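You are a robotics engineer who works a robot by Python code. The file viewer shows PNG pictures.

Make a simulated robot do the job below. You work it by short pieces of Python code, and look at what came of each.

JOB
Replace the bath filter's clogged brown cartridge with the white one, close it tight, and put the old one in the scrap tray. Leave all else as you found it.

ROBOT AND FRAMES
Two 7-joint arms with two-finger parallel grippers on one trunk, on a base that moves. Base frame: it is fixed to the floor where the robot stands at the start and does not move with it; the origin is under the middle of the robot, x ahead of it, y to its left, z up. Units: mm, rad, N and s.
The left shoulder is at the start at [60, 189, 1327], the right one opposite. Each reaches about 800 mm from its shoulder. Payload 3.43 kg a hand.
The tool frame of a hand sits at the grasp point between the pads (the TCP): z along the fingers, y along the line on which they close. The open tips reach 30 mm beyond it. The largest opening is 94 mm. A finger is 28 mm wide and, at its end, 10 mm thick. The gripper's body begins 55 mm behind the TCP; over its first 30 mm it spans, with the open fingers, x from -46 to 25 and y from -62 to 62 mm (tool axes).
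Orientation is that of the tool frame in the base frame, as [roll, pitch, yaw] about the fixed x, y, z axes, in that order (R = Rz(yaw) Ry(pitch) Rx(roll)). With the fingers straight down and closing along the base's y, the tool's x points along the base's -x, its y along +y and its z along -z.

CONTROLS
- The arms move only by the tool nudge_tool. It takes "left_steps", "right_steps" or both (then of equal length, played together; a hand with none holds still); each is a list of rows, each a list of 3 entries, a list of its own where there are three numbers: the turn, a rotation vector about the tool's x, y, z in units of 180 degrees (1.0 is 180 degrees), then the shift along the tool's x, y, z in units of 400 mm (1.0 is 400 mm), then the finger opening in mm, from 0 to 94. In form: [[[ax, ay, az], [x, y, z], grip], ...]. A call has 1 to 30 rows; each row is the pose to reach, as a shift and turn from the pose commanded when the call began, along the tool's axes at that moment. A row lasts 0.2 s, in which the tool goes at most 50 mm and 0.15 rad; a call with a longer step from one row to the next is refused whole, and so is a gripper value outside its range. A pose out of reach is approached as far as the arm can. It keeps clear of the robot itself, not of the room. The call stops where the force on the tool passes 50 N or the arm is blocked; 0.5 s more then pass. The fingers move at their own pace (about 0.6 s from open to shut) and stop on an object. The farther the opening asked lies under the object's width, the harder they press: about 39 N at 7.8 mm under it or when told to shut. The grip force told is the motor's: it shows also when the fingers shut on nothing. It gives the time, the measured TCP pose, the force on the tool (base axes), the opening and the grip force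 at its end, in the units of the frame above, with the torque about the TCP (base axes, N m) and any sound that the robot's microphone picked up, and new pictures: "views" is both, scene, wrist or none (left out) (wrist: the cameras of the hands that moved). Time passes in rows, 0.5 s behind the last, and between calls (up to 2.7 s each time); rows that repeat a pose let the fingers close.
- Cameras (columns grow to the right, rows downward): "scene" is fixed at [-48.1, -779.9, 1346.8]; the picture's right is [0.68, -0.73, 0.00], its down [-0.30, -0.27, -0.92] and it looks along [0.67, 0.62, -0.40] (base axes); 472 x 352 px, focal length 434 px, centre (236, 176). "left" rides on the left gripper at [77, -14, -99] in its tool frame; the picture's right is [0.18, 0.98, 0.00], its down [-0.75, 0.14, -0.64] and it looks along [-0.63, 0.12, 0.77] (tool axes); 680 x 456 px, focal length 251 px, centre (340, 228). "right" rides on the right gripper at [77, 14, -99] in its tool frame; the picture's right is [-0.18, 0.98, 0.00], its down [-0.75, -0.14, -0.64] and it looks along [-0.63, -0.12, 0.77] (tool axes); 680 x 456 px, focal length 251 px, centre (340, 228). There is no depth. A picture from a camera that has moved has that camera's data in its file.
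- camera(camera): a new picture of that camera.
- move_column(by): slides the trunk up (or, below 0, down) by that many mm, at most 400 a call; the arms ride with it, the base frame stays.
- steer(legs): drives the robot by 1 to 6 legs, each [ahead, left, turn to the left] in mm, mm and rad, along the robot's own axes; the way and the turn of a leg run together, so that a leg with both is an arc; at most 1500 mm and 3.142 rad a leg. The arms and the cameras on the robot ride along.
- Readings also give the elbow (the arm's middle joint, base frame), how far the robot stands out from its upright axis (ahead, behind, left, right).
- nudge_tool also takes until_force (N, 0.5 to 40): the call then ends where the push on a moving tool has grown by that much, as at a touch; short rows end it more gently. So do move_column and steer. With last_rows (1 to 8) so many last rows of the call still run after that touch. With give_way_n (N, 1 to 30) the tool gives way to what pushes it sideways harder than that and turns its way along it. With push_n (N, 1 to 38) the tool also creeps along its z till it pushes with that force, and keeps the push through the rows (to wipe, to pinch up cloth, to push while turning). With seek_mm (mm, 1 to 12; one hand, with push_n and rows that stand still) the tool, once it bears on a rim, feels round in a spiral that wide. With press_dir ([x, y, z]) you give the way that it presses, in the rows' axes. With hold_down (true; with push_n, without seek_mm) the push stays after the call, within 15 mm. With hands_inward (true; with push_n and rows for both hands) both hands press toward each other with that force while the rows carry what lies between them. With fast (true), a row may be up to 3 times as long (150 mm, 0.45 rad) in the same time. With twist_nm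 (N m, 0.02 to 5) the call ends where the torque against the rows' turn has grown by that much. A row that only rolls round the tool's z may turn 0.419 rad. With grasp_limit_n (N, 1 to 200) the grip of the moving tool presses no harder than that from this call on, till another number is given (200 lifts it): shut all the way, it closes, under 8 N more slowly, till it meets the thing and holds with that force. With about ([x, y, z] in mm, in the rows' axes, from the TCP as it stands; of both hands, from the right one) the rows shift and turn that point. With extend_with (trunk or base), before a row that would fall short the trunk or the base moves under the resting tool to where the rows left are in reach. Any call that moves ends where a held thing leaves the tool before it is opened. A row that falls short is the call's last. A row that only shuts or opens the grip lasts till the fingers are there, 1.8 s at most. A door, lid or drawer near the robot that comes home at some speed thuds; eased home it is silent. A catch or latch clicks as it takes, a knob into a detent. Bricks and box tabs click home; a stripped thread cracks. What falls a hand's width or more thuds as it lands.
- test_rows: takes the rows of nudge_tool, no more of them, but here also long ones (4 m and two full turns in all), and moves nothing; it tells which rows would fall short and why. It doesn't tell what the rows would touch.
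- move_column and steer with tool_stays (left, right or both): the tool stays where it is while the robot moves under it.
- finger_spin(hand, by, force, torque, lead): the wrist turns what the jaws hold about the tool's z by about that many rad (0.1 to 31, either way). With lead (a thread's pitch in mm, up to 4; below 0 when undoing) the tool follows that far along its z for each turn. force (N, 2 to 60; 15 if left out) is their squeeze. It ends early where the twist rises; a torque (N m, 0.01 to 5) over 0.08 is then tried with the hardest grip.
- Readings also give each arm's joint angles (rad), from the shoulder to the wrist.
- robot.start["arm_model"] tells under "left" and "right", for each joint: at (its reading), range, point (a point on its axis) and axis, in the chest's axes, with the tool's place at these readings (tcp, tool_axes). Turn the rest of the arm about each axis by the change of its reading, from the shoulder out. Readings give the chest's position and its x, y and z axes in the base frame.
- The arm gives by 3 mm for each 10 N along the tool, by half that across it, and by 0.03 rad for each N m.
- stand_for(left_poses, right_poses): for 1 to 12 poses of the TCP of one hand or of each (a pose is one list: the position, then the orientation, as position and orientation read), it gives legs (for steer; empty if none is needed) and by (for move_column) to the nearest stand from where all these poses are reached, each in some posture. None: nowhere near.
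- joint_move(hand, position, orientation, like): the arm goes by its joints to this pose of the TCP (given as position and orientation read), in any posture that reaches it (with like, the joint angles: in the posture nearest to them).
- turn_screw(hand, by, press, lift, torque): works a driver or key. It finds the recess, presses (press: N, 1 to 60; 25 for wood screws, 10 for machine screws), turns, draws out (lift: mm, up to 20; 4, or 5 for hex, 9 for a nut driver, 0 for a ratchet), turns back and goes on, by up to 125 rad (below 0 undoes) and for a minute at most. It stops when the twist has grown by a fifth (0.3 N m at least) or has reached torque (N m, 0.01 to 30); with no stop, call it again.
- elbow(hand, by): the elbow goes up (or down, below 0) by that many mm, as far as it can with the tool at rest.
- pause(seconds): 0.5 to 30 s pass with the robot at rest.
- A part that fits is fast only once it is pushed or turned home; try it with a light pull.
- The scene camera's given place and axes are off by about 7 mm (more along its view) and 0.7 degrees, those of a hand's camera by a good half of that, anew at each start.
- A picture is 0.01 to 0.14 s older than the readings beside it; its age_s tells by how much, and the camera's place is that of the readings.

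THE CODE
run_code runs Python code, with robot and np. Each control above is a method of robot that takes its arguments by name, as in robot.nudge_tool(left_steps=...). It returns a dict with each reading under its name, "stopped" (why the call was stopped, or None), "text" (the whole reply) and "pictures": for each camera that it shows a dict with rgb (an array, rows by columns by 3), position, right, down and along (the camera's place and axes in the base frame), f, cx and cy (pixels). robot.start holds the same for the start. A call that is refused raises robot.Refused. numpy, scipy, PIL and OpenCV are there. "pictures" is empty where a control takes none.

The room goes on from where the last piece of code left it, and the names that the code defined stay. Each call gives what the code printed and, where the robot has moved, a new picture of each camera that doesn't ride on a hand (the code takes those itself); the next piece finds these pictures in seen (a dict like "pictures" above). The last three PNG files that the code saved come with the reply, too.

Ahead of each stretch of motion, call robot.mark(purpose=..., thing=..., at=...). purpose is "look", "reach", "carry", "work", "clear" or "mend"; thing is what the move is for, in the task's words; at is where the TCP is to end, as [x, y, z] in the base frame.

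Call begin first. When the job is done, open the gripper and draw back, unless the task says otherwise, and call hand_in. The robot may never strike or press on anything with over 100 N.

Request:
begin()

```text
The code runs in /workdir/runs/start0.
time: 0.0
left_position: [398.7, 112.0, 1133.7]
left_orientation: [-3.141, 0.0, -3.14]
left_ft_force: [-0.2, -0.5, 1.2]
left_moment: [-0.05, 0.0, -0.02]
left_opening: 94.0
left_grasp_force: 0.0
left_joint angles: [-0.223, 0.363, 0.408, 1.899, 0.0, 0.469, 0.223]
left_elbow: [249.4, 144.1, 1564.0]
right_position: [317.9, -149.0, 1173.7]
right_orientation: [-3.141, -0.002, 3.141]
right_ft_force: [0.3, 1.0, 0.8]
right_moment: [0.0, -0.02, 0.01]
right_opening: 94.1
right_grasp_force: 0.1
right_joint angles: [-0.154, 0.099, 0.356, 2.267, 0.0, 0.417, 0.154]
right_elbow: [177.3, -170.8, 1612.1]
trunk travel left (down, up): [-899.0, 91.0]
robot x, y, heading: [-0.6, -2.7, -0.001]
stands out: [447.0, 230.0, 267.0, 264.0]
chest position: [2.2, -0.6, 1325.3]
chest axes: [[1.0, 0.0, -0.0012], [0.0, 1.0, 0.0001], [0.0012, -0.0001, 1.0]]
at 0 s; pictures: scene
```

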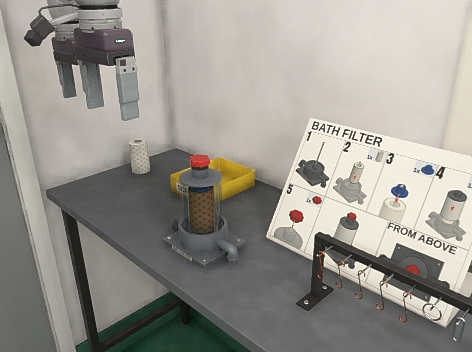

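```python
from PIL import Image
import cv2
def save(p,name,scale=1,crop=None):
    a=p['rgb'] if isinstance(p,dict) else p
    im=Image.fromarray(np.asarray(a).astype(np.uint8))
    if crop: im=im.crop(crop)
    if scale!=1: im=im.resize((int(im.width*scale),int(im.height*scale)),Image.LANCZOS)
    im.save(name)
S=robot.camera(camera='scene')['pictures']['scene']
L=robot.camera(camera='left')['pictures']['left']
Rr=robot.camera(camera='right')['pictures']['right']
save(S,'s.png',3);save(L,'l.png',2);save(Rr,'r.png',2)
for p in (S,L,Rr): print({k:v for k,v in p.items() if k!='rgb'})
print(robot.start.keys()); print(robot.start['arm_model'])
```

```text
{'position': array([ -48.1, -779.9, 1346.8]), 'right': array([ 0.6804, -0.7329,  0.    ]), 'down': array([-0.2955, -0.2744, -0.9151]), 'along': array([ 0.6707,  0.6226, -0.4033]), 'f': 434.3, 'cx': 236.0, 'cy': 176.0, 'age_s': 0.092}
{'position': array([ 320.7,   98.1, 1233.3]), 'right': array([-0.1841,  0.9829,  0.0013]), 'down': array([0.7541, 0.1404, 0.6415]), 'along': array([ 0.6303,  0.1192, -0.7671]), 'f': 251.0, 'cx': 340.0, 'cy': 228.0, 'age_s': 0.035}
{'position': array([ 237.8, -134.8, 1273.6]), 'right': array([ 1.827e-01,  9.832e-01, -6.000e-04]), 'down': array([ 0.7552, -0.1399,  0.6403]), 'along': array([ 0.6295, -0.1174, -0.7681]), 'f': 251.0, 'cx': 340.0, 'cy': 228.0, 'age_s': 0.04}
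dict_keys(['stopped', 'text', 'time', 'left_position', 'left_orientation', 'left_ft_force', 'left_moment', 'left_opening', 'left_grasp_force', 'left_joint angles', 'left_elbow', 'right_position', 'right_orientation', 'right_ft_force', 'right_moment', 'right_opening', 'right_grasp_force', 'right_joint angles', 'right_elbow', 'trunk travel left (down, up)', 'robot x, y, heading', 'stands out', 'chest position', 'chest axes', 'pictures', 'arm_model'])
{'left': {'at': [-0.22323, 0.36373, 0.40823, 1.89927, -0.00017, 0.47002, 0.2234], 'range': [[-2.25147, 2.25147], [-0.31416, 2.70526], [-0.45379, 1.65806], [0.03491, 2.56563], [-2.86234, 2.86234], [-2.00713, 0.95993], [-3.00197, 3.00197]], 'point': [[58.5, 189.0, -99.5], [58.4, 189.0, 0.5], [113.3, 176.5, 148.9], [245.4, 146.5, 238.6], [313.9, 131.0, 177.3], [395.3, 112.5, 13.4], [395.4, 112.5, -56.6]], 'axis': [[-0.0012, 0.0001, 1.0], [0.2214, 0.9752, 0.0002], [0.2214, 0.9752, 0.0002], [0.2214, 0.9752, 0.0002], [-0.443, 0.1004, 0.8909], [0.2216, 0.9751, 0.0002], [-0.0016, 0.0001, 1.0]], 'slides': [False, False, False, False, False, False, False], 'tcp': [395.7, 112.5, -191.6], 'tool_axes': [[-1.0, 0.0001, -0.0016], [0.0001, 1.0, -0.0001], [0.0016, -0.0001, -1.0]]}, 'right': {'at': [-0.15272, 0.09948, 0.35692, 2.26788, -0.00017, 0.41713, 0.15289], 'range': [[-2.25147, 2.25147], [-0.31416, 2.70526], [-0.45379, 1.65806], [0.03491, 2.56563], [-2.86234, 2.86234], [-2.00713, 0.95993], [-3.00197, 3.00197]], 'point': [[58.5, -188.7, -99.5], [58.4, -188.7, 0.5], [73.7, -186.2, 158.5], [173.5, -170.8, 285.9], [239.6, -160.7, 220.9], [313.5, -149.4, 52.8], [313.6, -149.4, -17.2]], 'axis': [[0.0012, -0.0001, -1.0], [-0.1522, 0.9883, -0.0003], [-0.1522, 0.9883, -0.0003], [-0.1522, 0.9883, -0.0003], [0.4018, 0.0616, -0.9136], [-0.1523, 0.9883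, -0.0003], [0.0015, -0.0001, -1.0]], 'slides': [False, False, False, False, False, False, False], 'tcp': [313.8, -149.4, -152.2], 'tool_axes': [[-1.0, 0.0, -0.0015], [0.0, 1.0, -0.0001], [0.0015, -0.0001, -1.0]]}}
at 0 s; pictures: s.png, l.png, r.png
```

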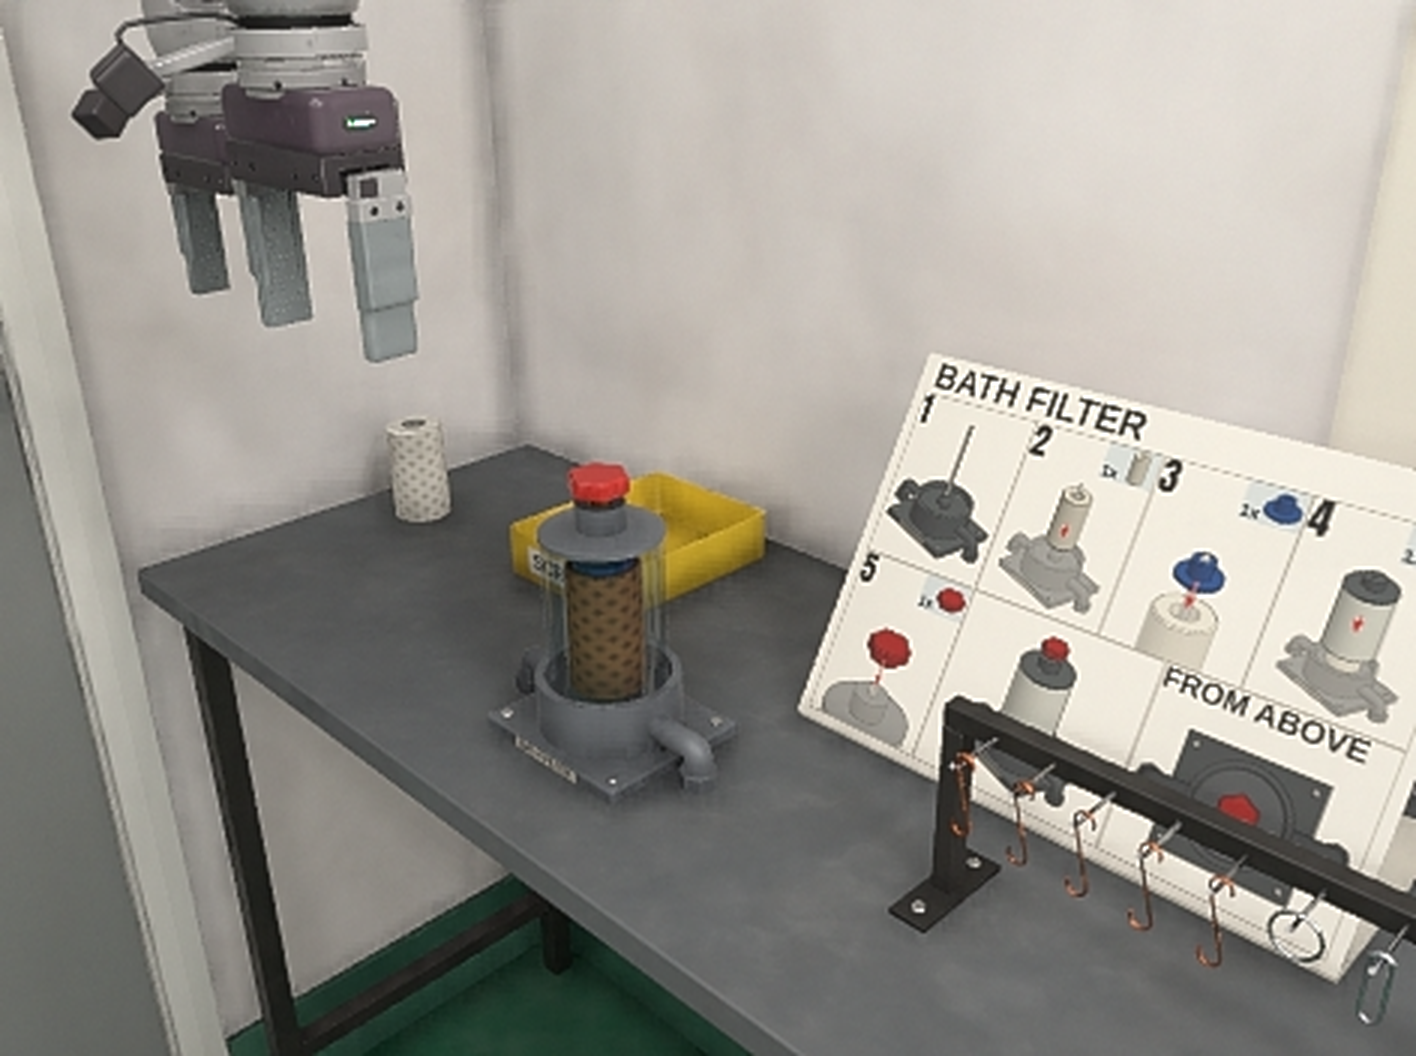

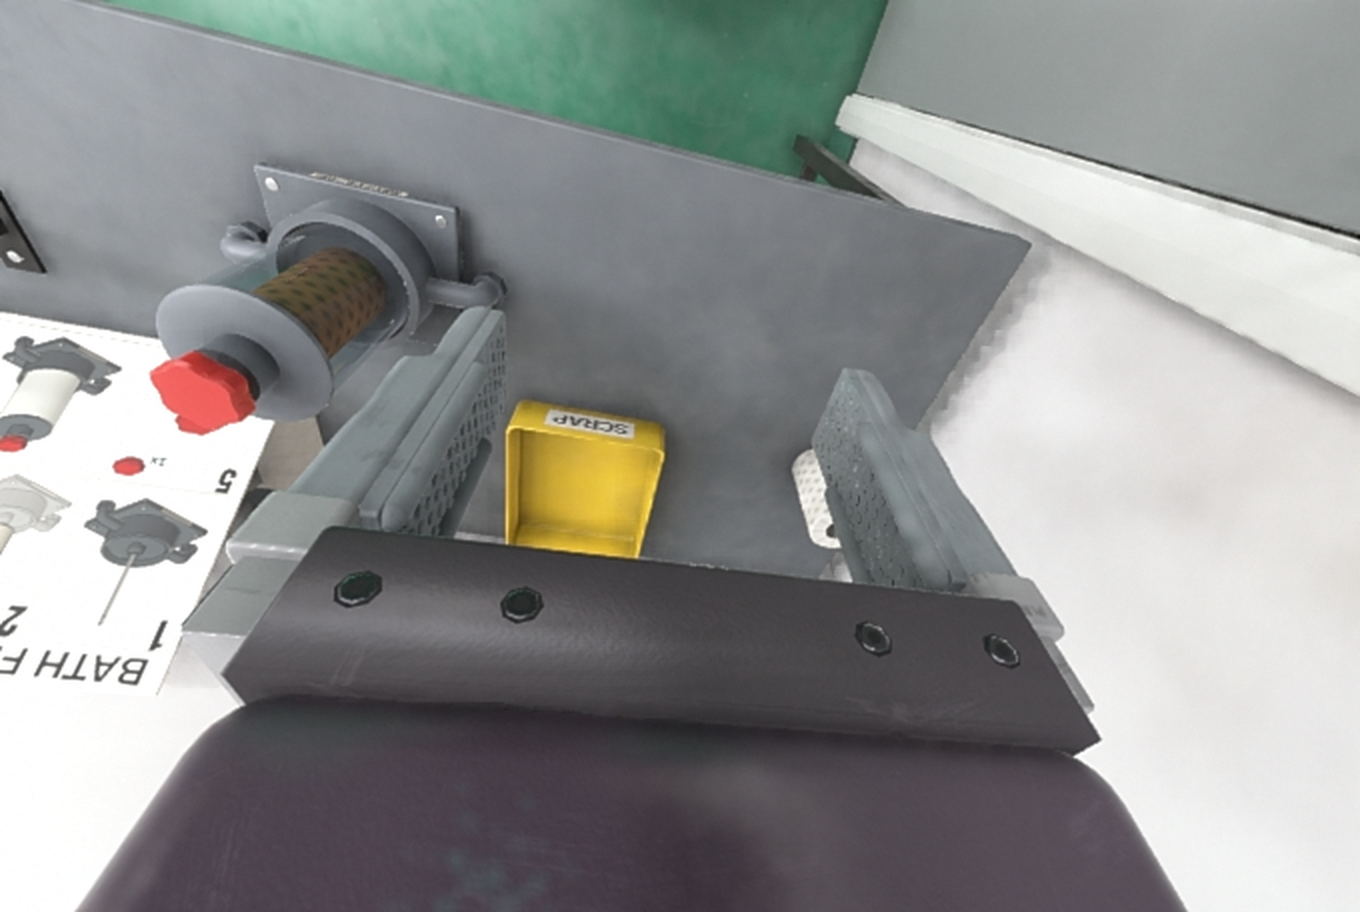

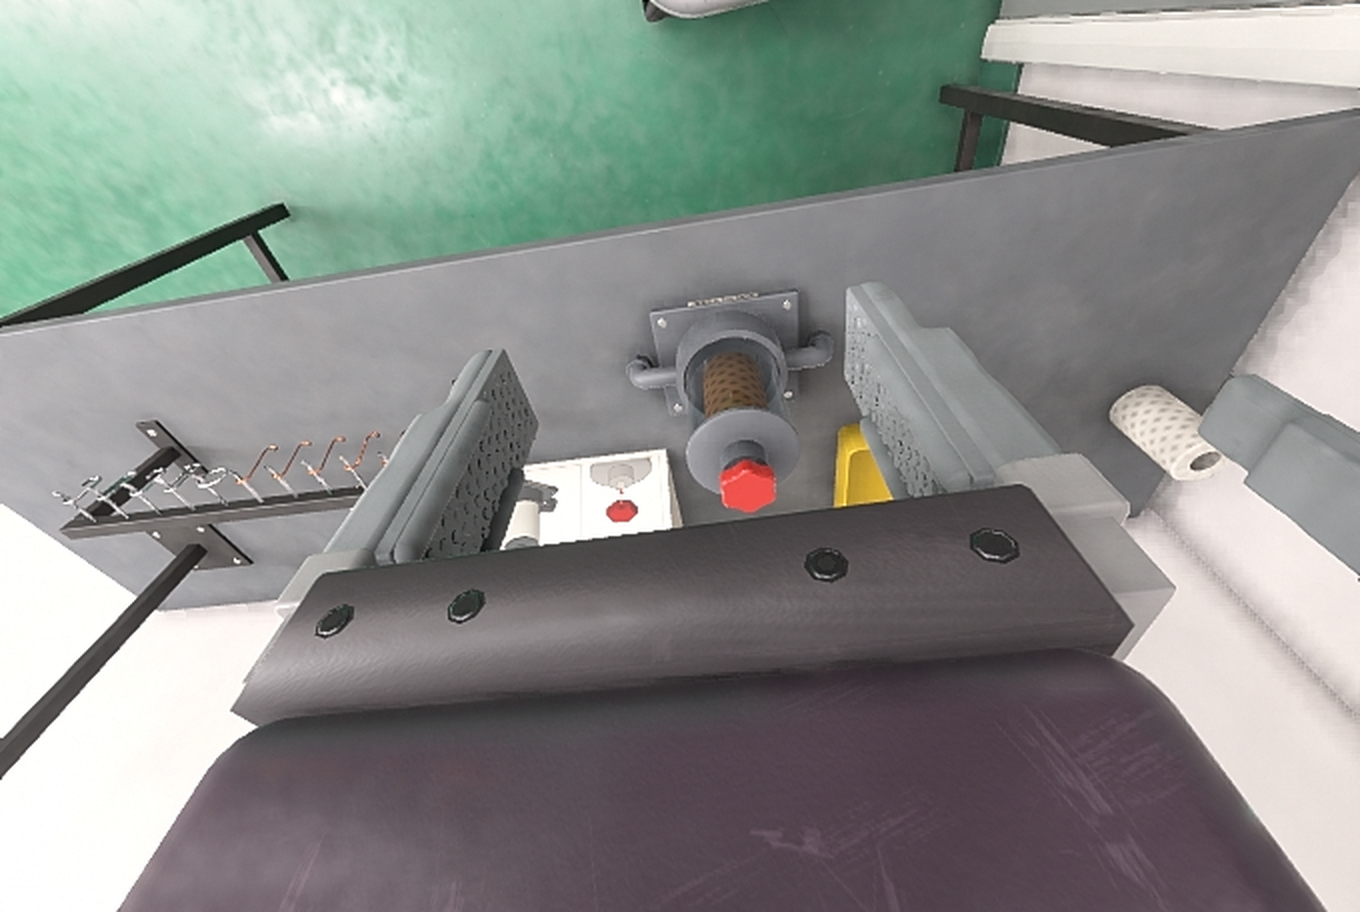

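```python
def avg(cam,n=6):
    ps=[robot.camera(camera=cam)['pictures'][cam] for _ in range(n)]
    p=dict(ps[-1]); p['rgb']=np.mean([np.asarray(q['rgb'],float) for q in ps],0)
    return p
S0=avg('scene');L0=avg('left');R0=avg('right')
save(S0,'s.png',6,(260,105,472,335));save(S0,'l.png',8,(120,130,270,280));save(L0,'r.png',5,(0,60,280,360))
```

```text
at 0 s; pictures: s.png, l.png, r.png
```

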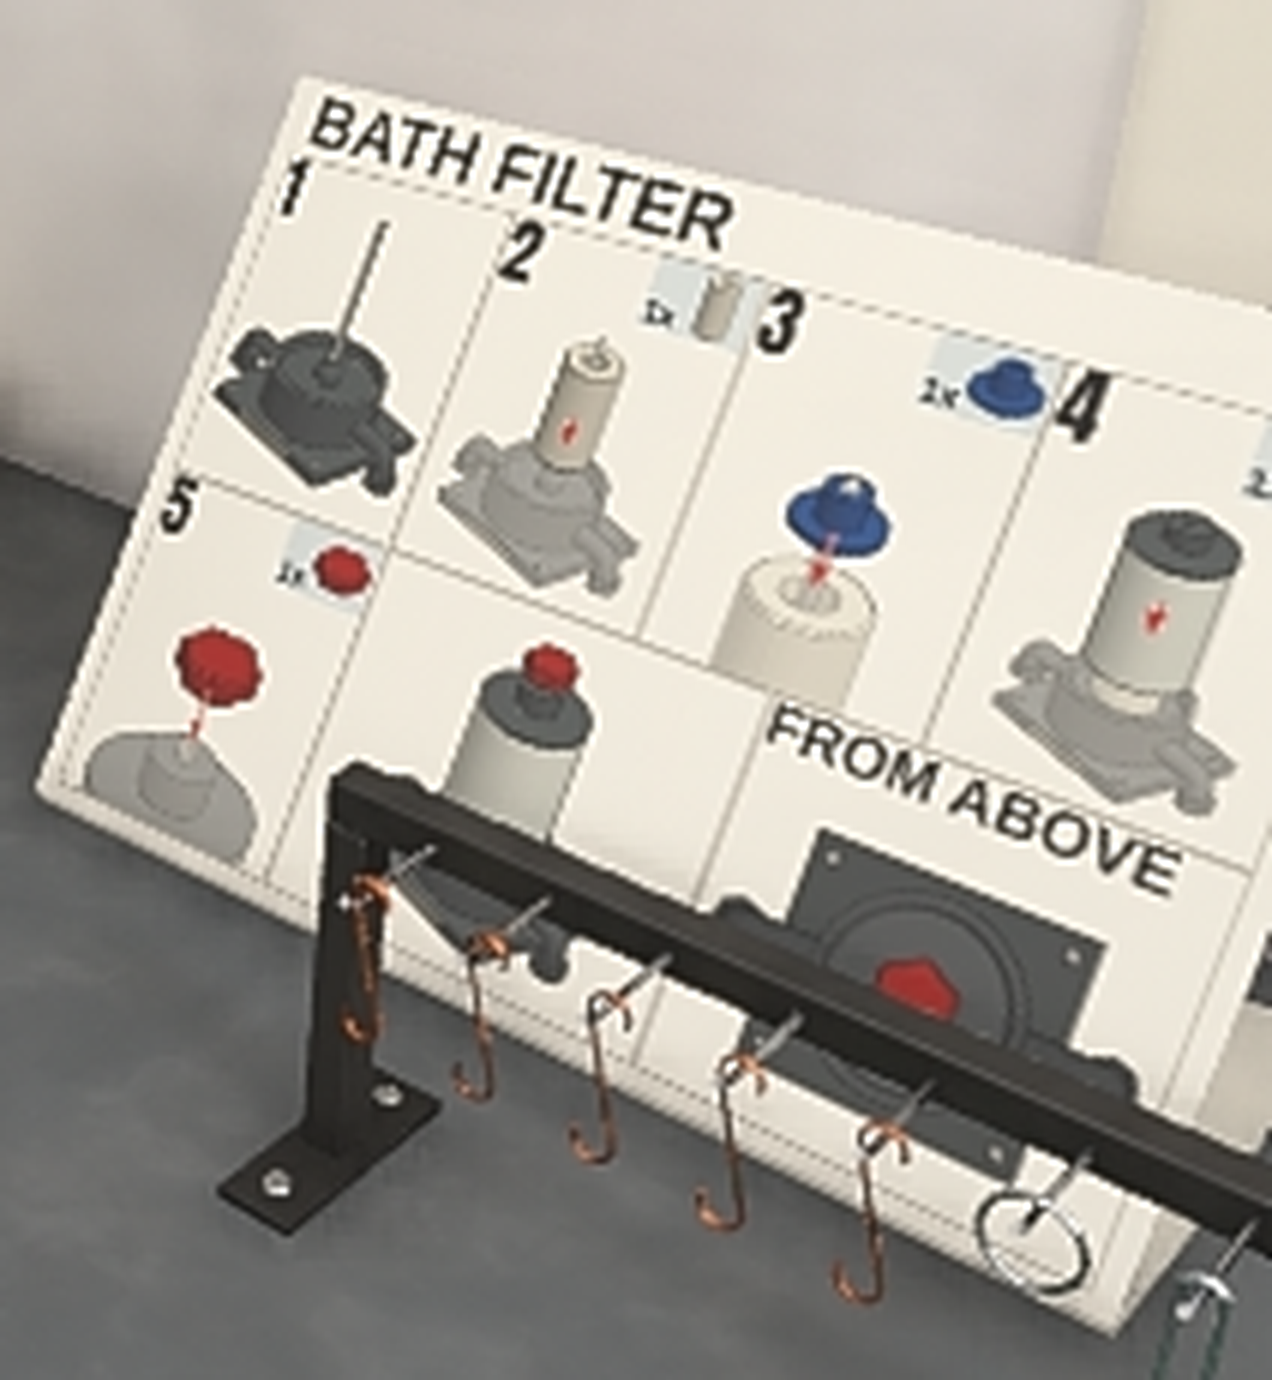

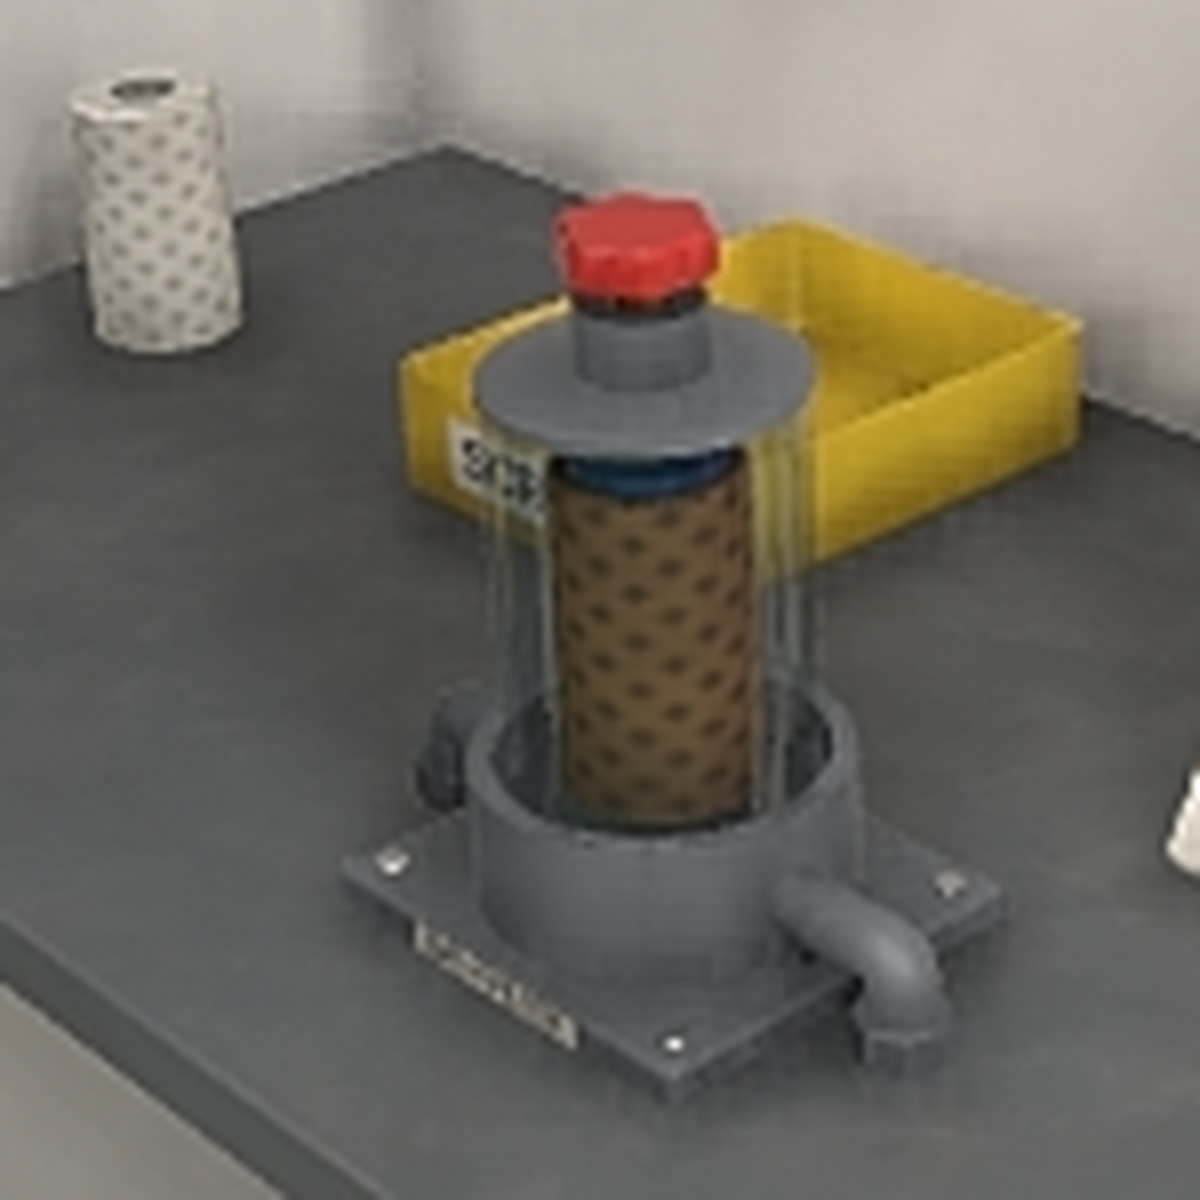

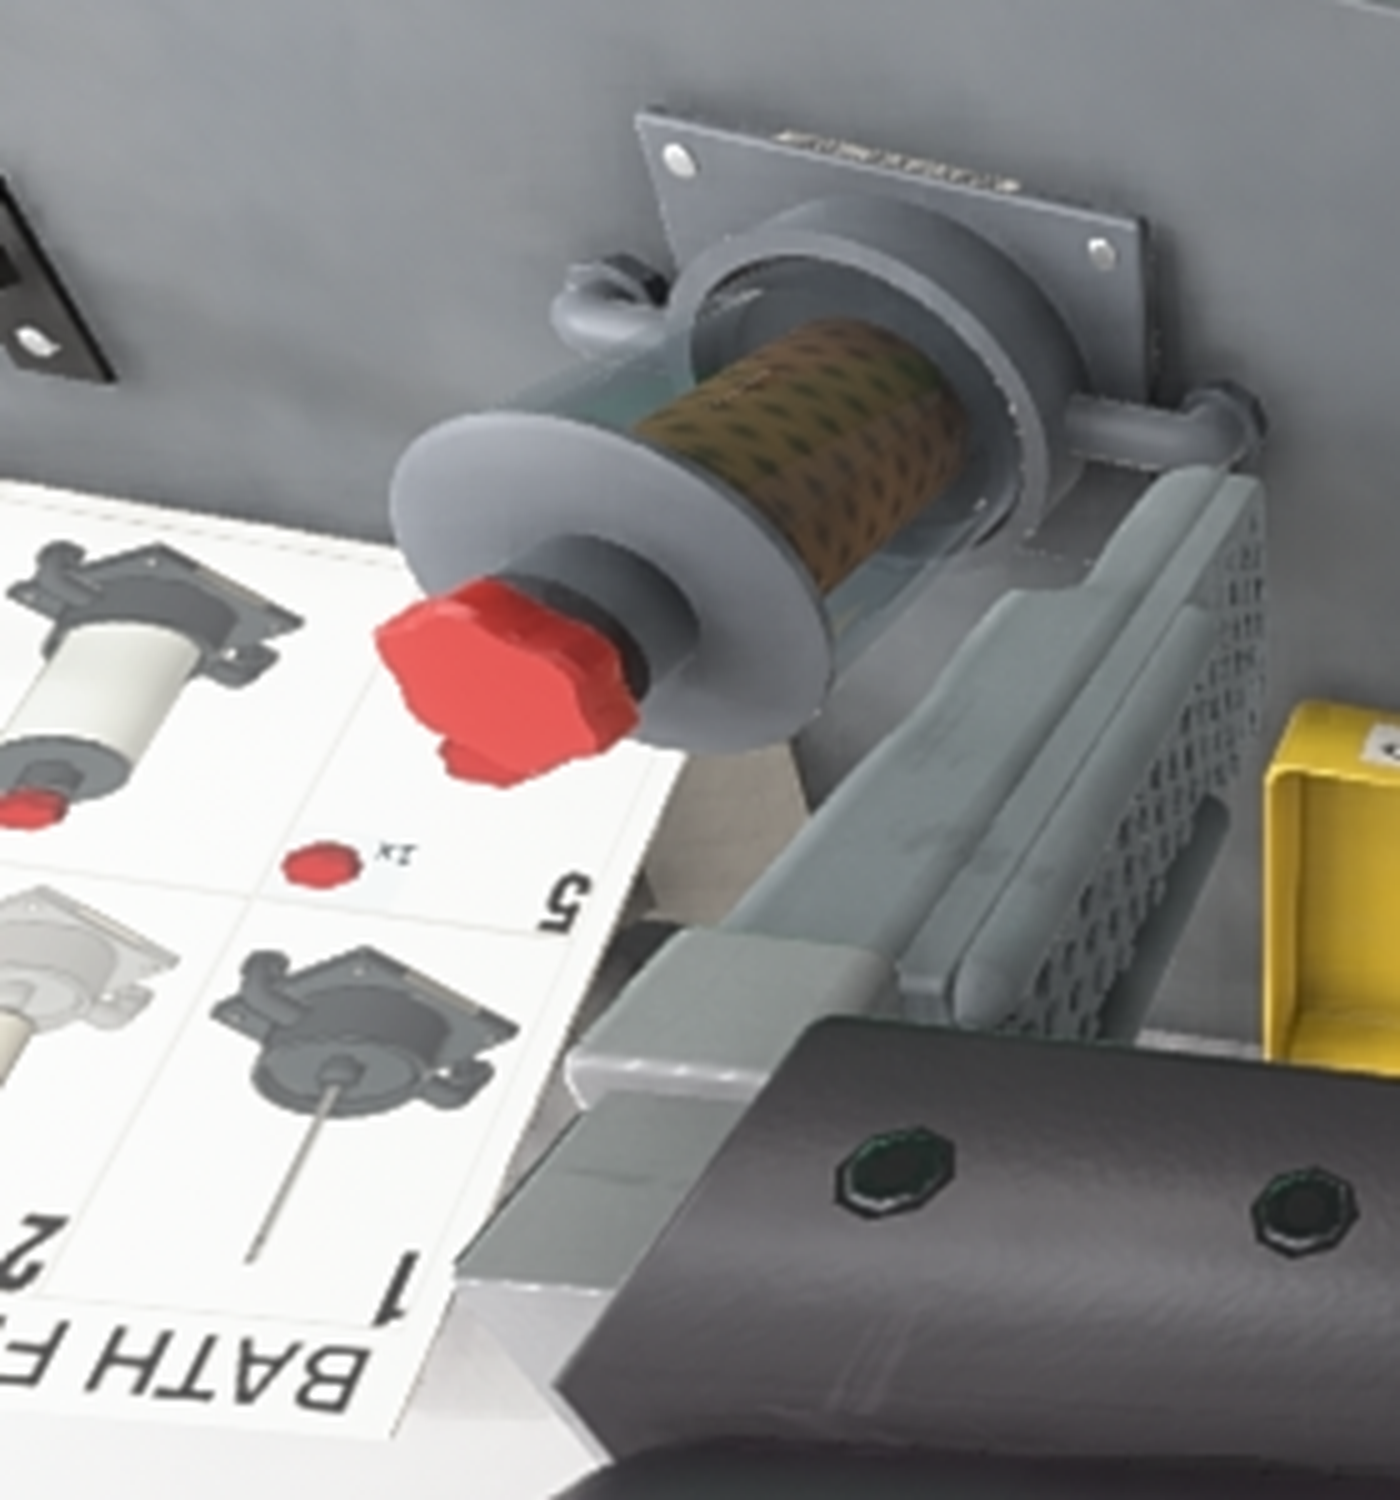

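```python
save(R0,'r.png',9,(300,130,450,270));save(R0,'s.png',10,(540,170,640,260));save(L0,'l.png',6,(240,180,440,300))
```

```text
at 0 s; pictures: r.png, s.png, l.png
```

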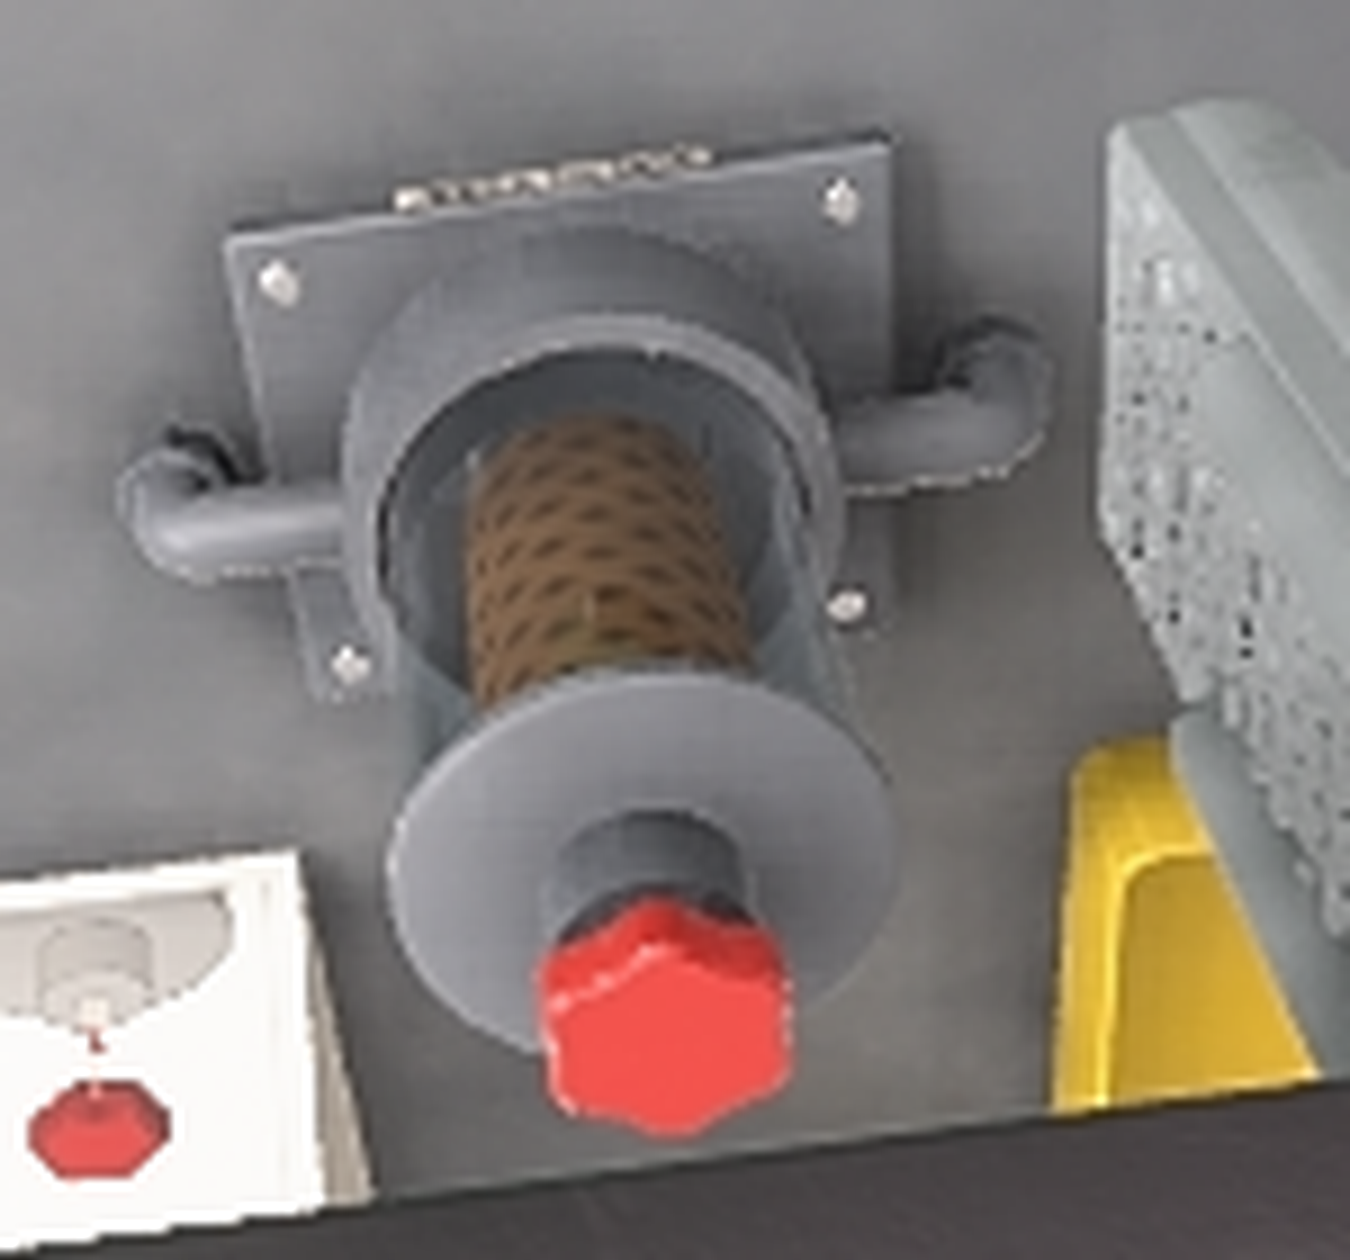

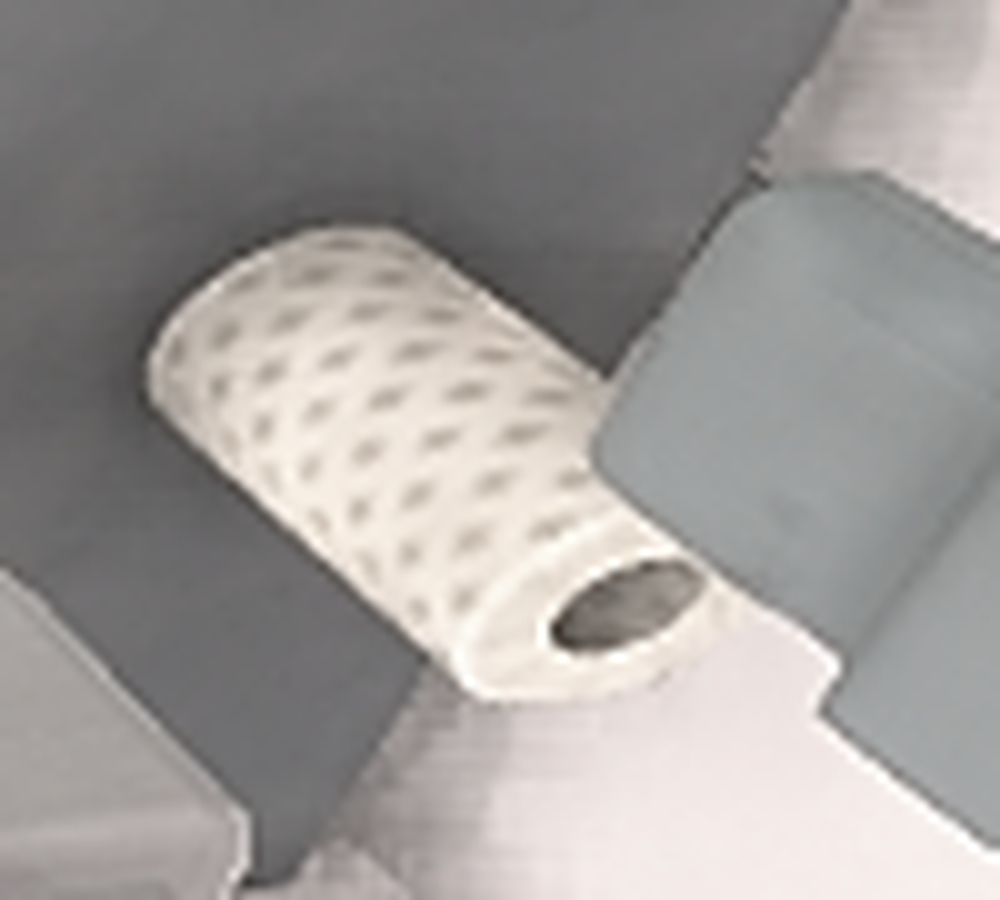

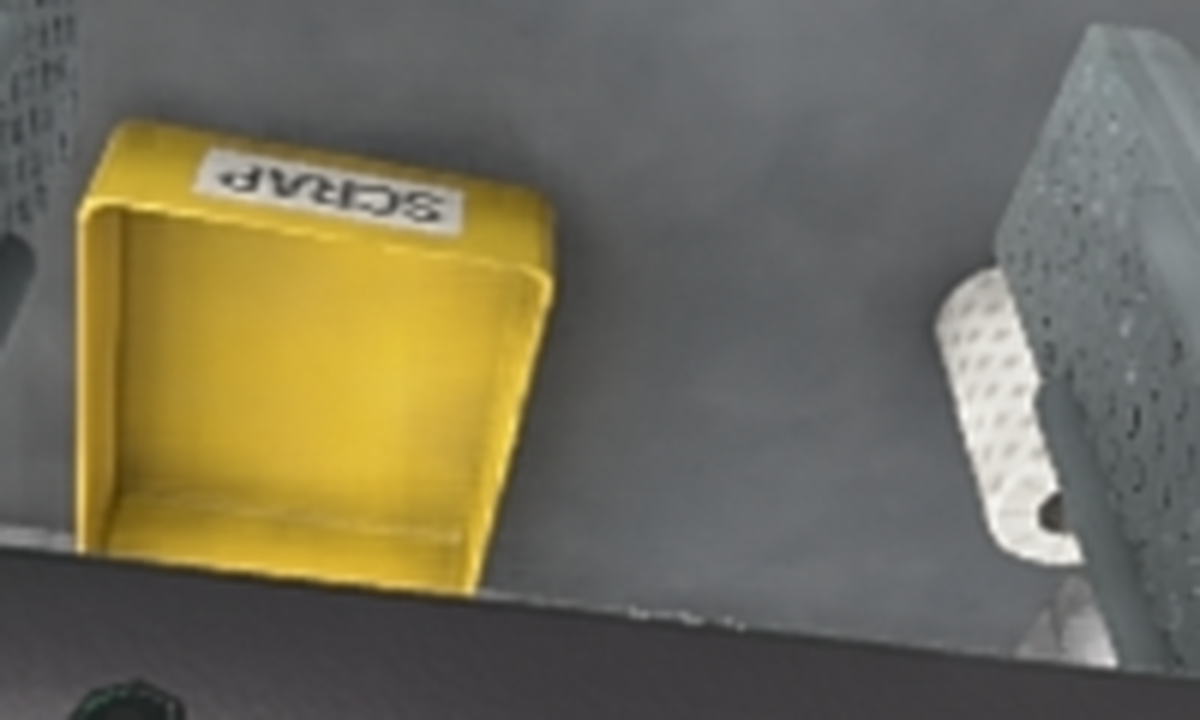

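```python
from scipy.spatial.transform import Rotation as Rot
from scipy.optimize import least_squares
np.set_printoptions(precision=3,suppress=True,linewidth=150)
def ray(p,uv):
    d=np.array(p['along'])+np.array(p['right'])*(uv[0]-p['cx'])/p['f']+np.array(p['down'])*(uv[1]-p['cy'])/p['f']
    return np.array(p['position'],float),d/np.linalg.norm(d)
def proj(p,X):
    d=np.asarray(X,float)-p['position']
    z=d@p['along']
    return np.stack([p['cx']+p['f']*(d@p['right'])/z,p['cy']+p['f']*(d@p['down'])/z],-1)
def tri(obs):
    A=np.zeros((3,3));b=np.zeros(3)
    for p,uv in obs:
        o,d=ray(p,uv);M=np.eye(3)-np.outer(d,d);A+=M;b+=M@o
    X=np.linalg.solve(A,b)
    return X,[proj(p,X)-uv for p,uv in obs]
def onz(p,uv,z):
    o,d=ray(p,uv);return o+d*(z-o[2])/d[2]
s8=lambda x,y:(120+x/8,130+y/8); l5=lambda x,y:(x/5,60+y/5); r9=lambda x,y:(300+x/9,130+y/9); l6=lambda x,y:(240+x/6,180+y/6); r10=lambda x,y:(540+x/10,170+y/10)
OB={'A':[(S0,s8(673,1044)),(L0,l5(679,160)),(R0,r9(279,283))],
'B':[(S0,s8(392,860)),(L0,l5(1101,252)),(R0,r9(842,201))],
'C':[(S0,s8(949,882)),(R0,r9(350,664))],
'knob':[(S0,s8(637,222)),(L0,l5(503,690)),(R0,r9(668,1040))],
'white':[(S0,s8(144,90)),(R0,r10(630,605)),(L0,l6(1065,513))],
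'trayNL':[(S0,s8(403,362)),(L0,l6(550,272))],
'tabNL':[(S0,(140/3,571/3)),(L0,(1031/2,243/2))],
'rackscrew':[(S0,(260+388/6,105+1094/6)),(L0,l5(35,342))],
}
for k,o in OB.items(): print(k,*tri(o))
for k in ['A','B','knob']: print(k,*tri(OB[k][1:]))
```

```text
A [ 464.594 -196.806  800.543] [array([-4.9  ,  3.736]), array([-1.074, -0.351]), array([-0.409,  6.446])]
B [468.313 -71.405 802.807] [array([-5.417,  3.545]), array([-1.221,  0.126]), array([-0.907,  7.178])]
C [ 568.297 -201.545  803.816] [array([-4.585,  4.031]), array([-1.048,  5.998])]
knob [ 520.655 -134.605 1000.383] [array([-4.073,  5.013]), array([-1.519,  1.632]), array([-0.552,  7.451])]
white [672.336 324.5   891.486] [array([-4.362,  2.916]), array([-3.155,  6.911]), array([-0.186,  0.67 ])]
trayNL [653.808 139.332 838.962] [array([-2.632,  2.515]), array([-2.006,  4.616])]
tabNL [404.795 405.434 799.241] [array([-3.495,  0.109]), array([-5.616,  4.413])]
rackscrew [ 572.2   -435.433  798.942] [array([-2.163,  2.68 ]), array([-1.931,  3.512])]
A [ 459.664 -195.111  796.432] [array([ 0.72 , -4.223]), array([-0.036,  3.205])]
B [462.844 -69.129 797.842] [array([ 0.981, -4.036]), array([-0.294,  3.359])]
knob [ 515.474 -132.57   996.205] [array([ 1.31 , -4.056]), array([0.158, 3.019])]
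at 0 s; pictures: none, as the robot has not moved
```

```python
save(R0,'r.png',5,(180,130,520,300));save(L0,'l.png',5,(160,130,500,300))
D=[np.pi,0,np.pi]
lp=[[518,-135,1120]+D,[518,-135,920]+D,[672,324,880]+D,[740,70,900]+D,[740,70,1000]+D]
rp=[[518,-135,1170]+D,[518,-135,950]+D,[480,-340,940]+D,[450,-300,820]+D]
print(robot.stand_for(left_poses=lp,right_poses=rp)['text'])
print(robot.stand_for(right_poses=rp)['text'])
for nm,uv in dict(NL=(403,362),FL=(795,217),FR=(1082,322),NR=(745,470)).items(): print(nm,onz(S0,s8(*uv),842))
for nm,uv in dict(NL=(550,272),NR=(82,200),FLb=(465,540),FRb=(125,497)).items(): print(nm,onz(L0,l6(*uv),838 if 'b' not in nm else 792))
```

```text
legs: [[225.0, 0.0, 0.0], [0.0, 0.0, -0.262]]
by: 0.0
legs: [[75.0, 0.0, 0.0]]
by: 0.0
NL [666.148 142.215 842.   ]
FL [864.907 140.166 842.   ]
FR [861.364 -13.704 842.   ]
NR [686.733 -13.43  842.   ]
NL [641.656 141.552 838.   ]
NR [639.657 -13.404 838.   ]
FLb [837.646 134.604 792.   ]
FRb [836.496 -13.335 792.   ]
at 0 s; pictures: scene, r.png, l.png
```

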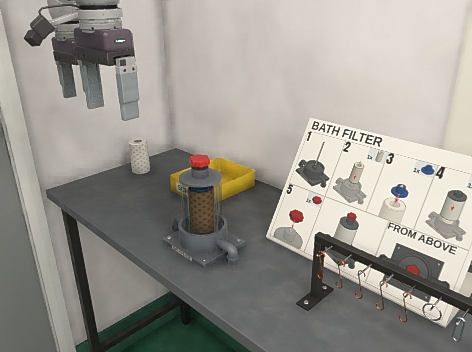

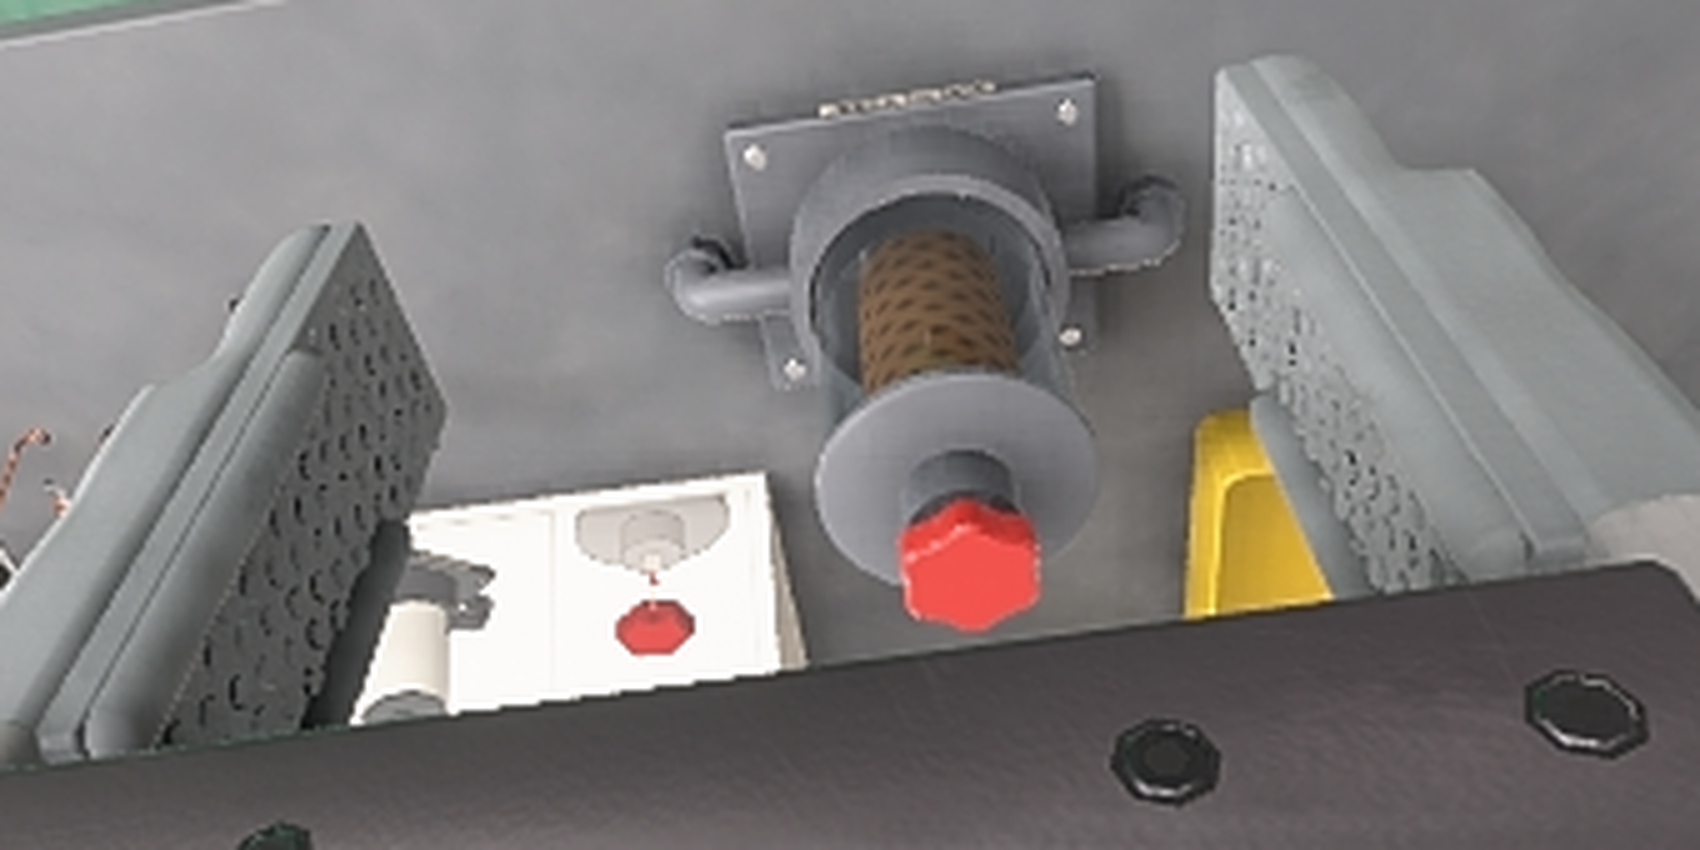

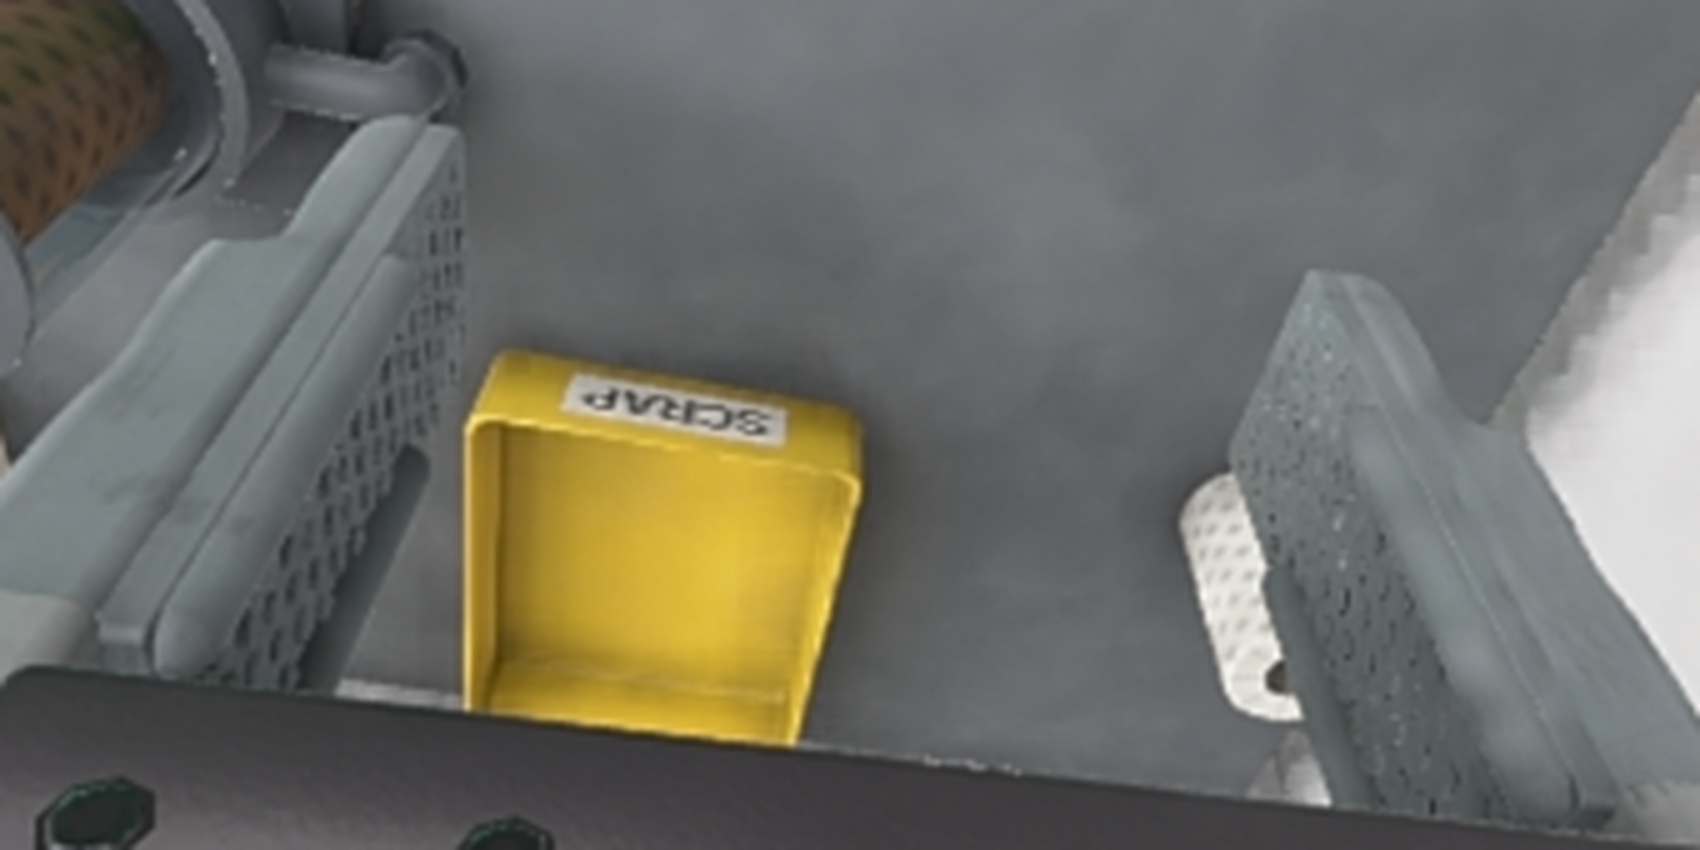

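```python
c=robot.camera(camera='right'); print(c['text']); print(c.keys())
print({k:v for k,v in c['pictures']['right'].items() if k!='rgb'})
def Rof(o): return Rot.from_euler('xyz',o).as_matrix()
for h,p in (('left',L0),('right',R0)):
    R=Rof(robot.start[h+'_orientation']);t=np.array(robot.start[h+'_position'])
    print(h,R.T@(p['position']-t),R.T@p['right'],R.T@p['down'],R.T@p['along'])
print(robot.test_rows(right_steps=[[[0,0,0],[-200/400,14/400,120/400],94]])['text'])
save(R0,'r.png',3,(100,220,600,380));save(L0,'l.png',3,(80,220,580,400))
```

```text
taken
dict_keys(['stopped', 'text', 'taken', 'pictures'])
{'position': array([ 237.8, -134.8, 1273.6]), 'right': array([ 0.183,  0.983, -0.001]), 'down': array([ 0.755, -0.14 ,  0.64 ]), 'along': array([ 0.629, -0.117, -0.768]), 'f': 251.0, 'cx': 340.0, 'cy': 228.0, 'age_s': 0.04}
left [ 78.022 -13.835 -99.592] [ 0.183  0.983 -0.002] [-0.754  0.139 -0.642] [-0.63   0.119  0.767]
right [ 80.308  14.093 -99.748] [-0.182  0.983 -0.   ] [-0.754 -0.14  -0.642] [-0.631 -0.117  0.767]
every row is in reach
at 0 s; pictures: scene, r.png, l.png
```

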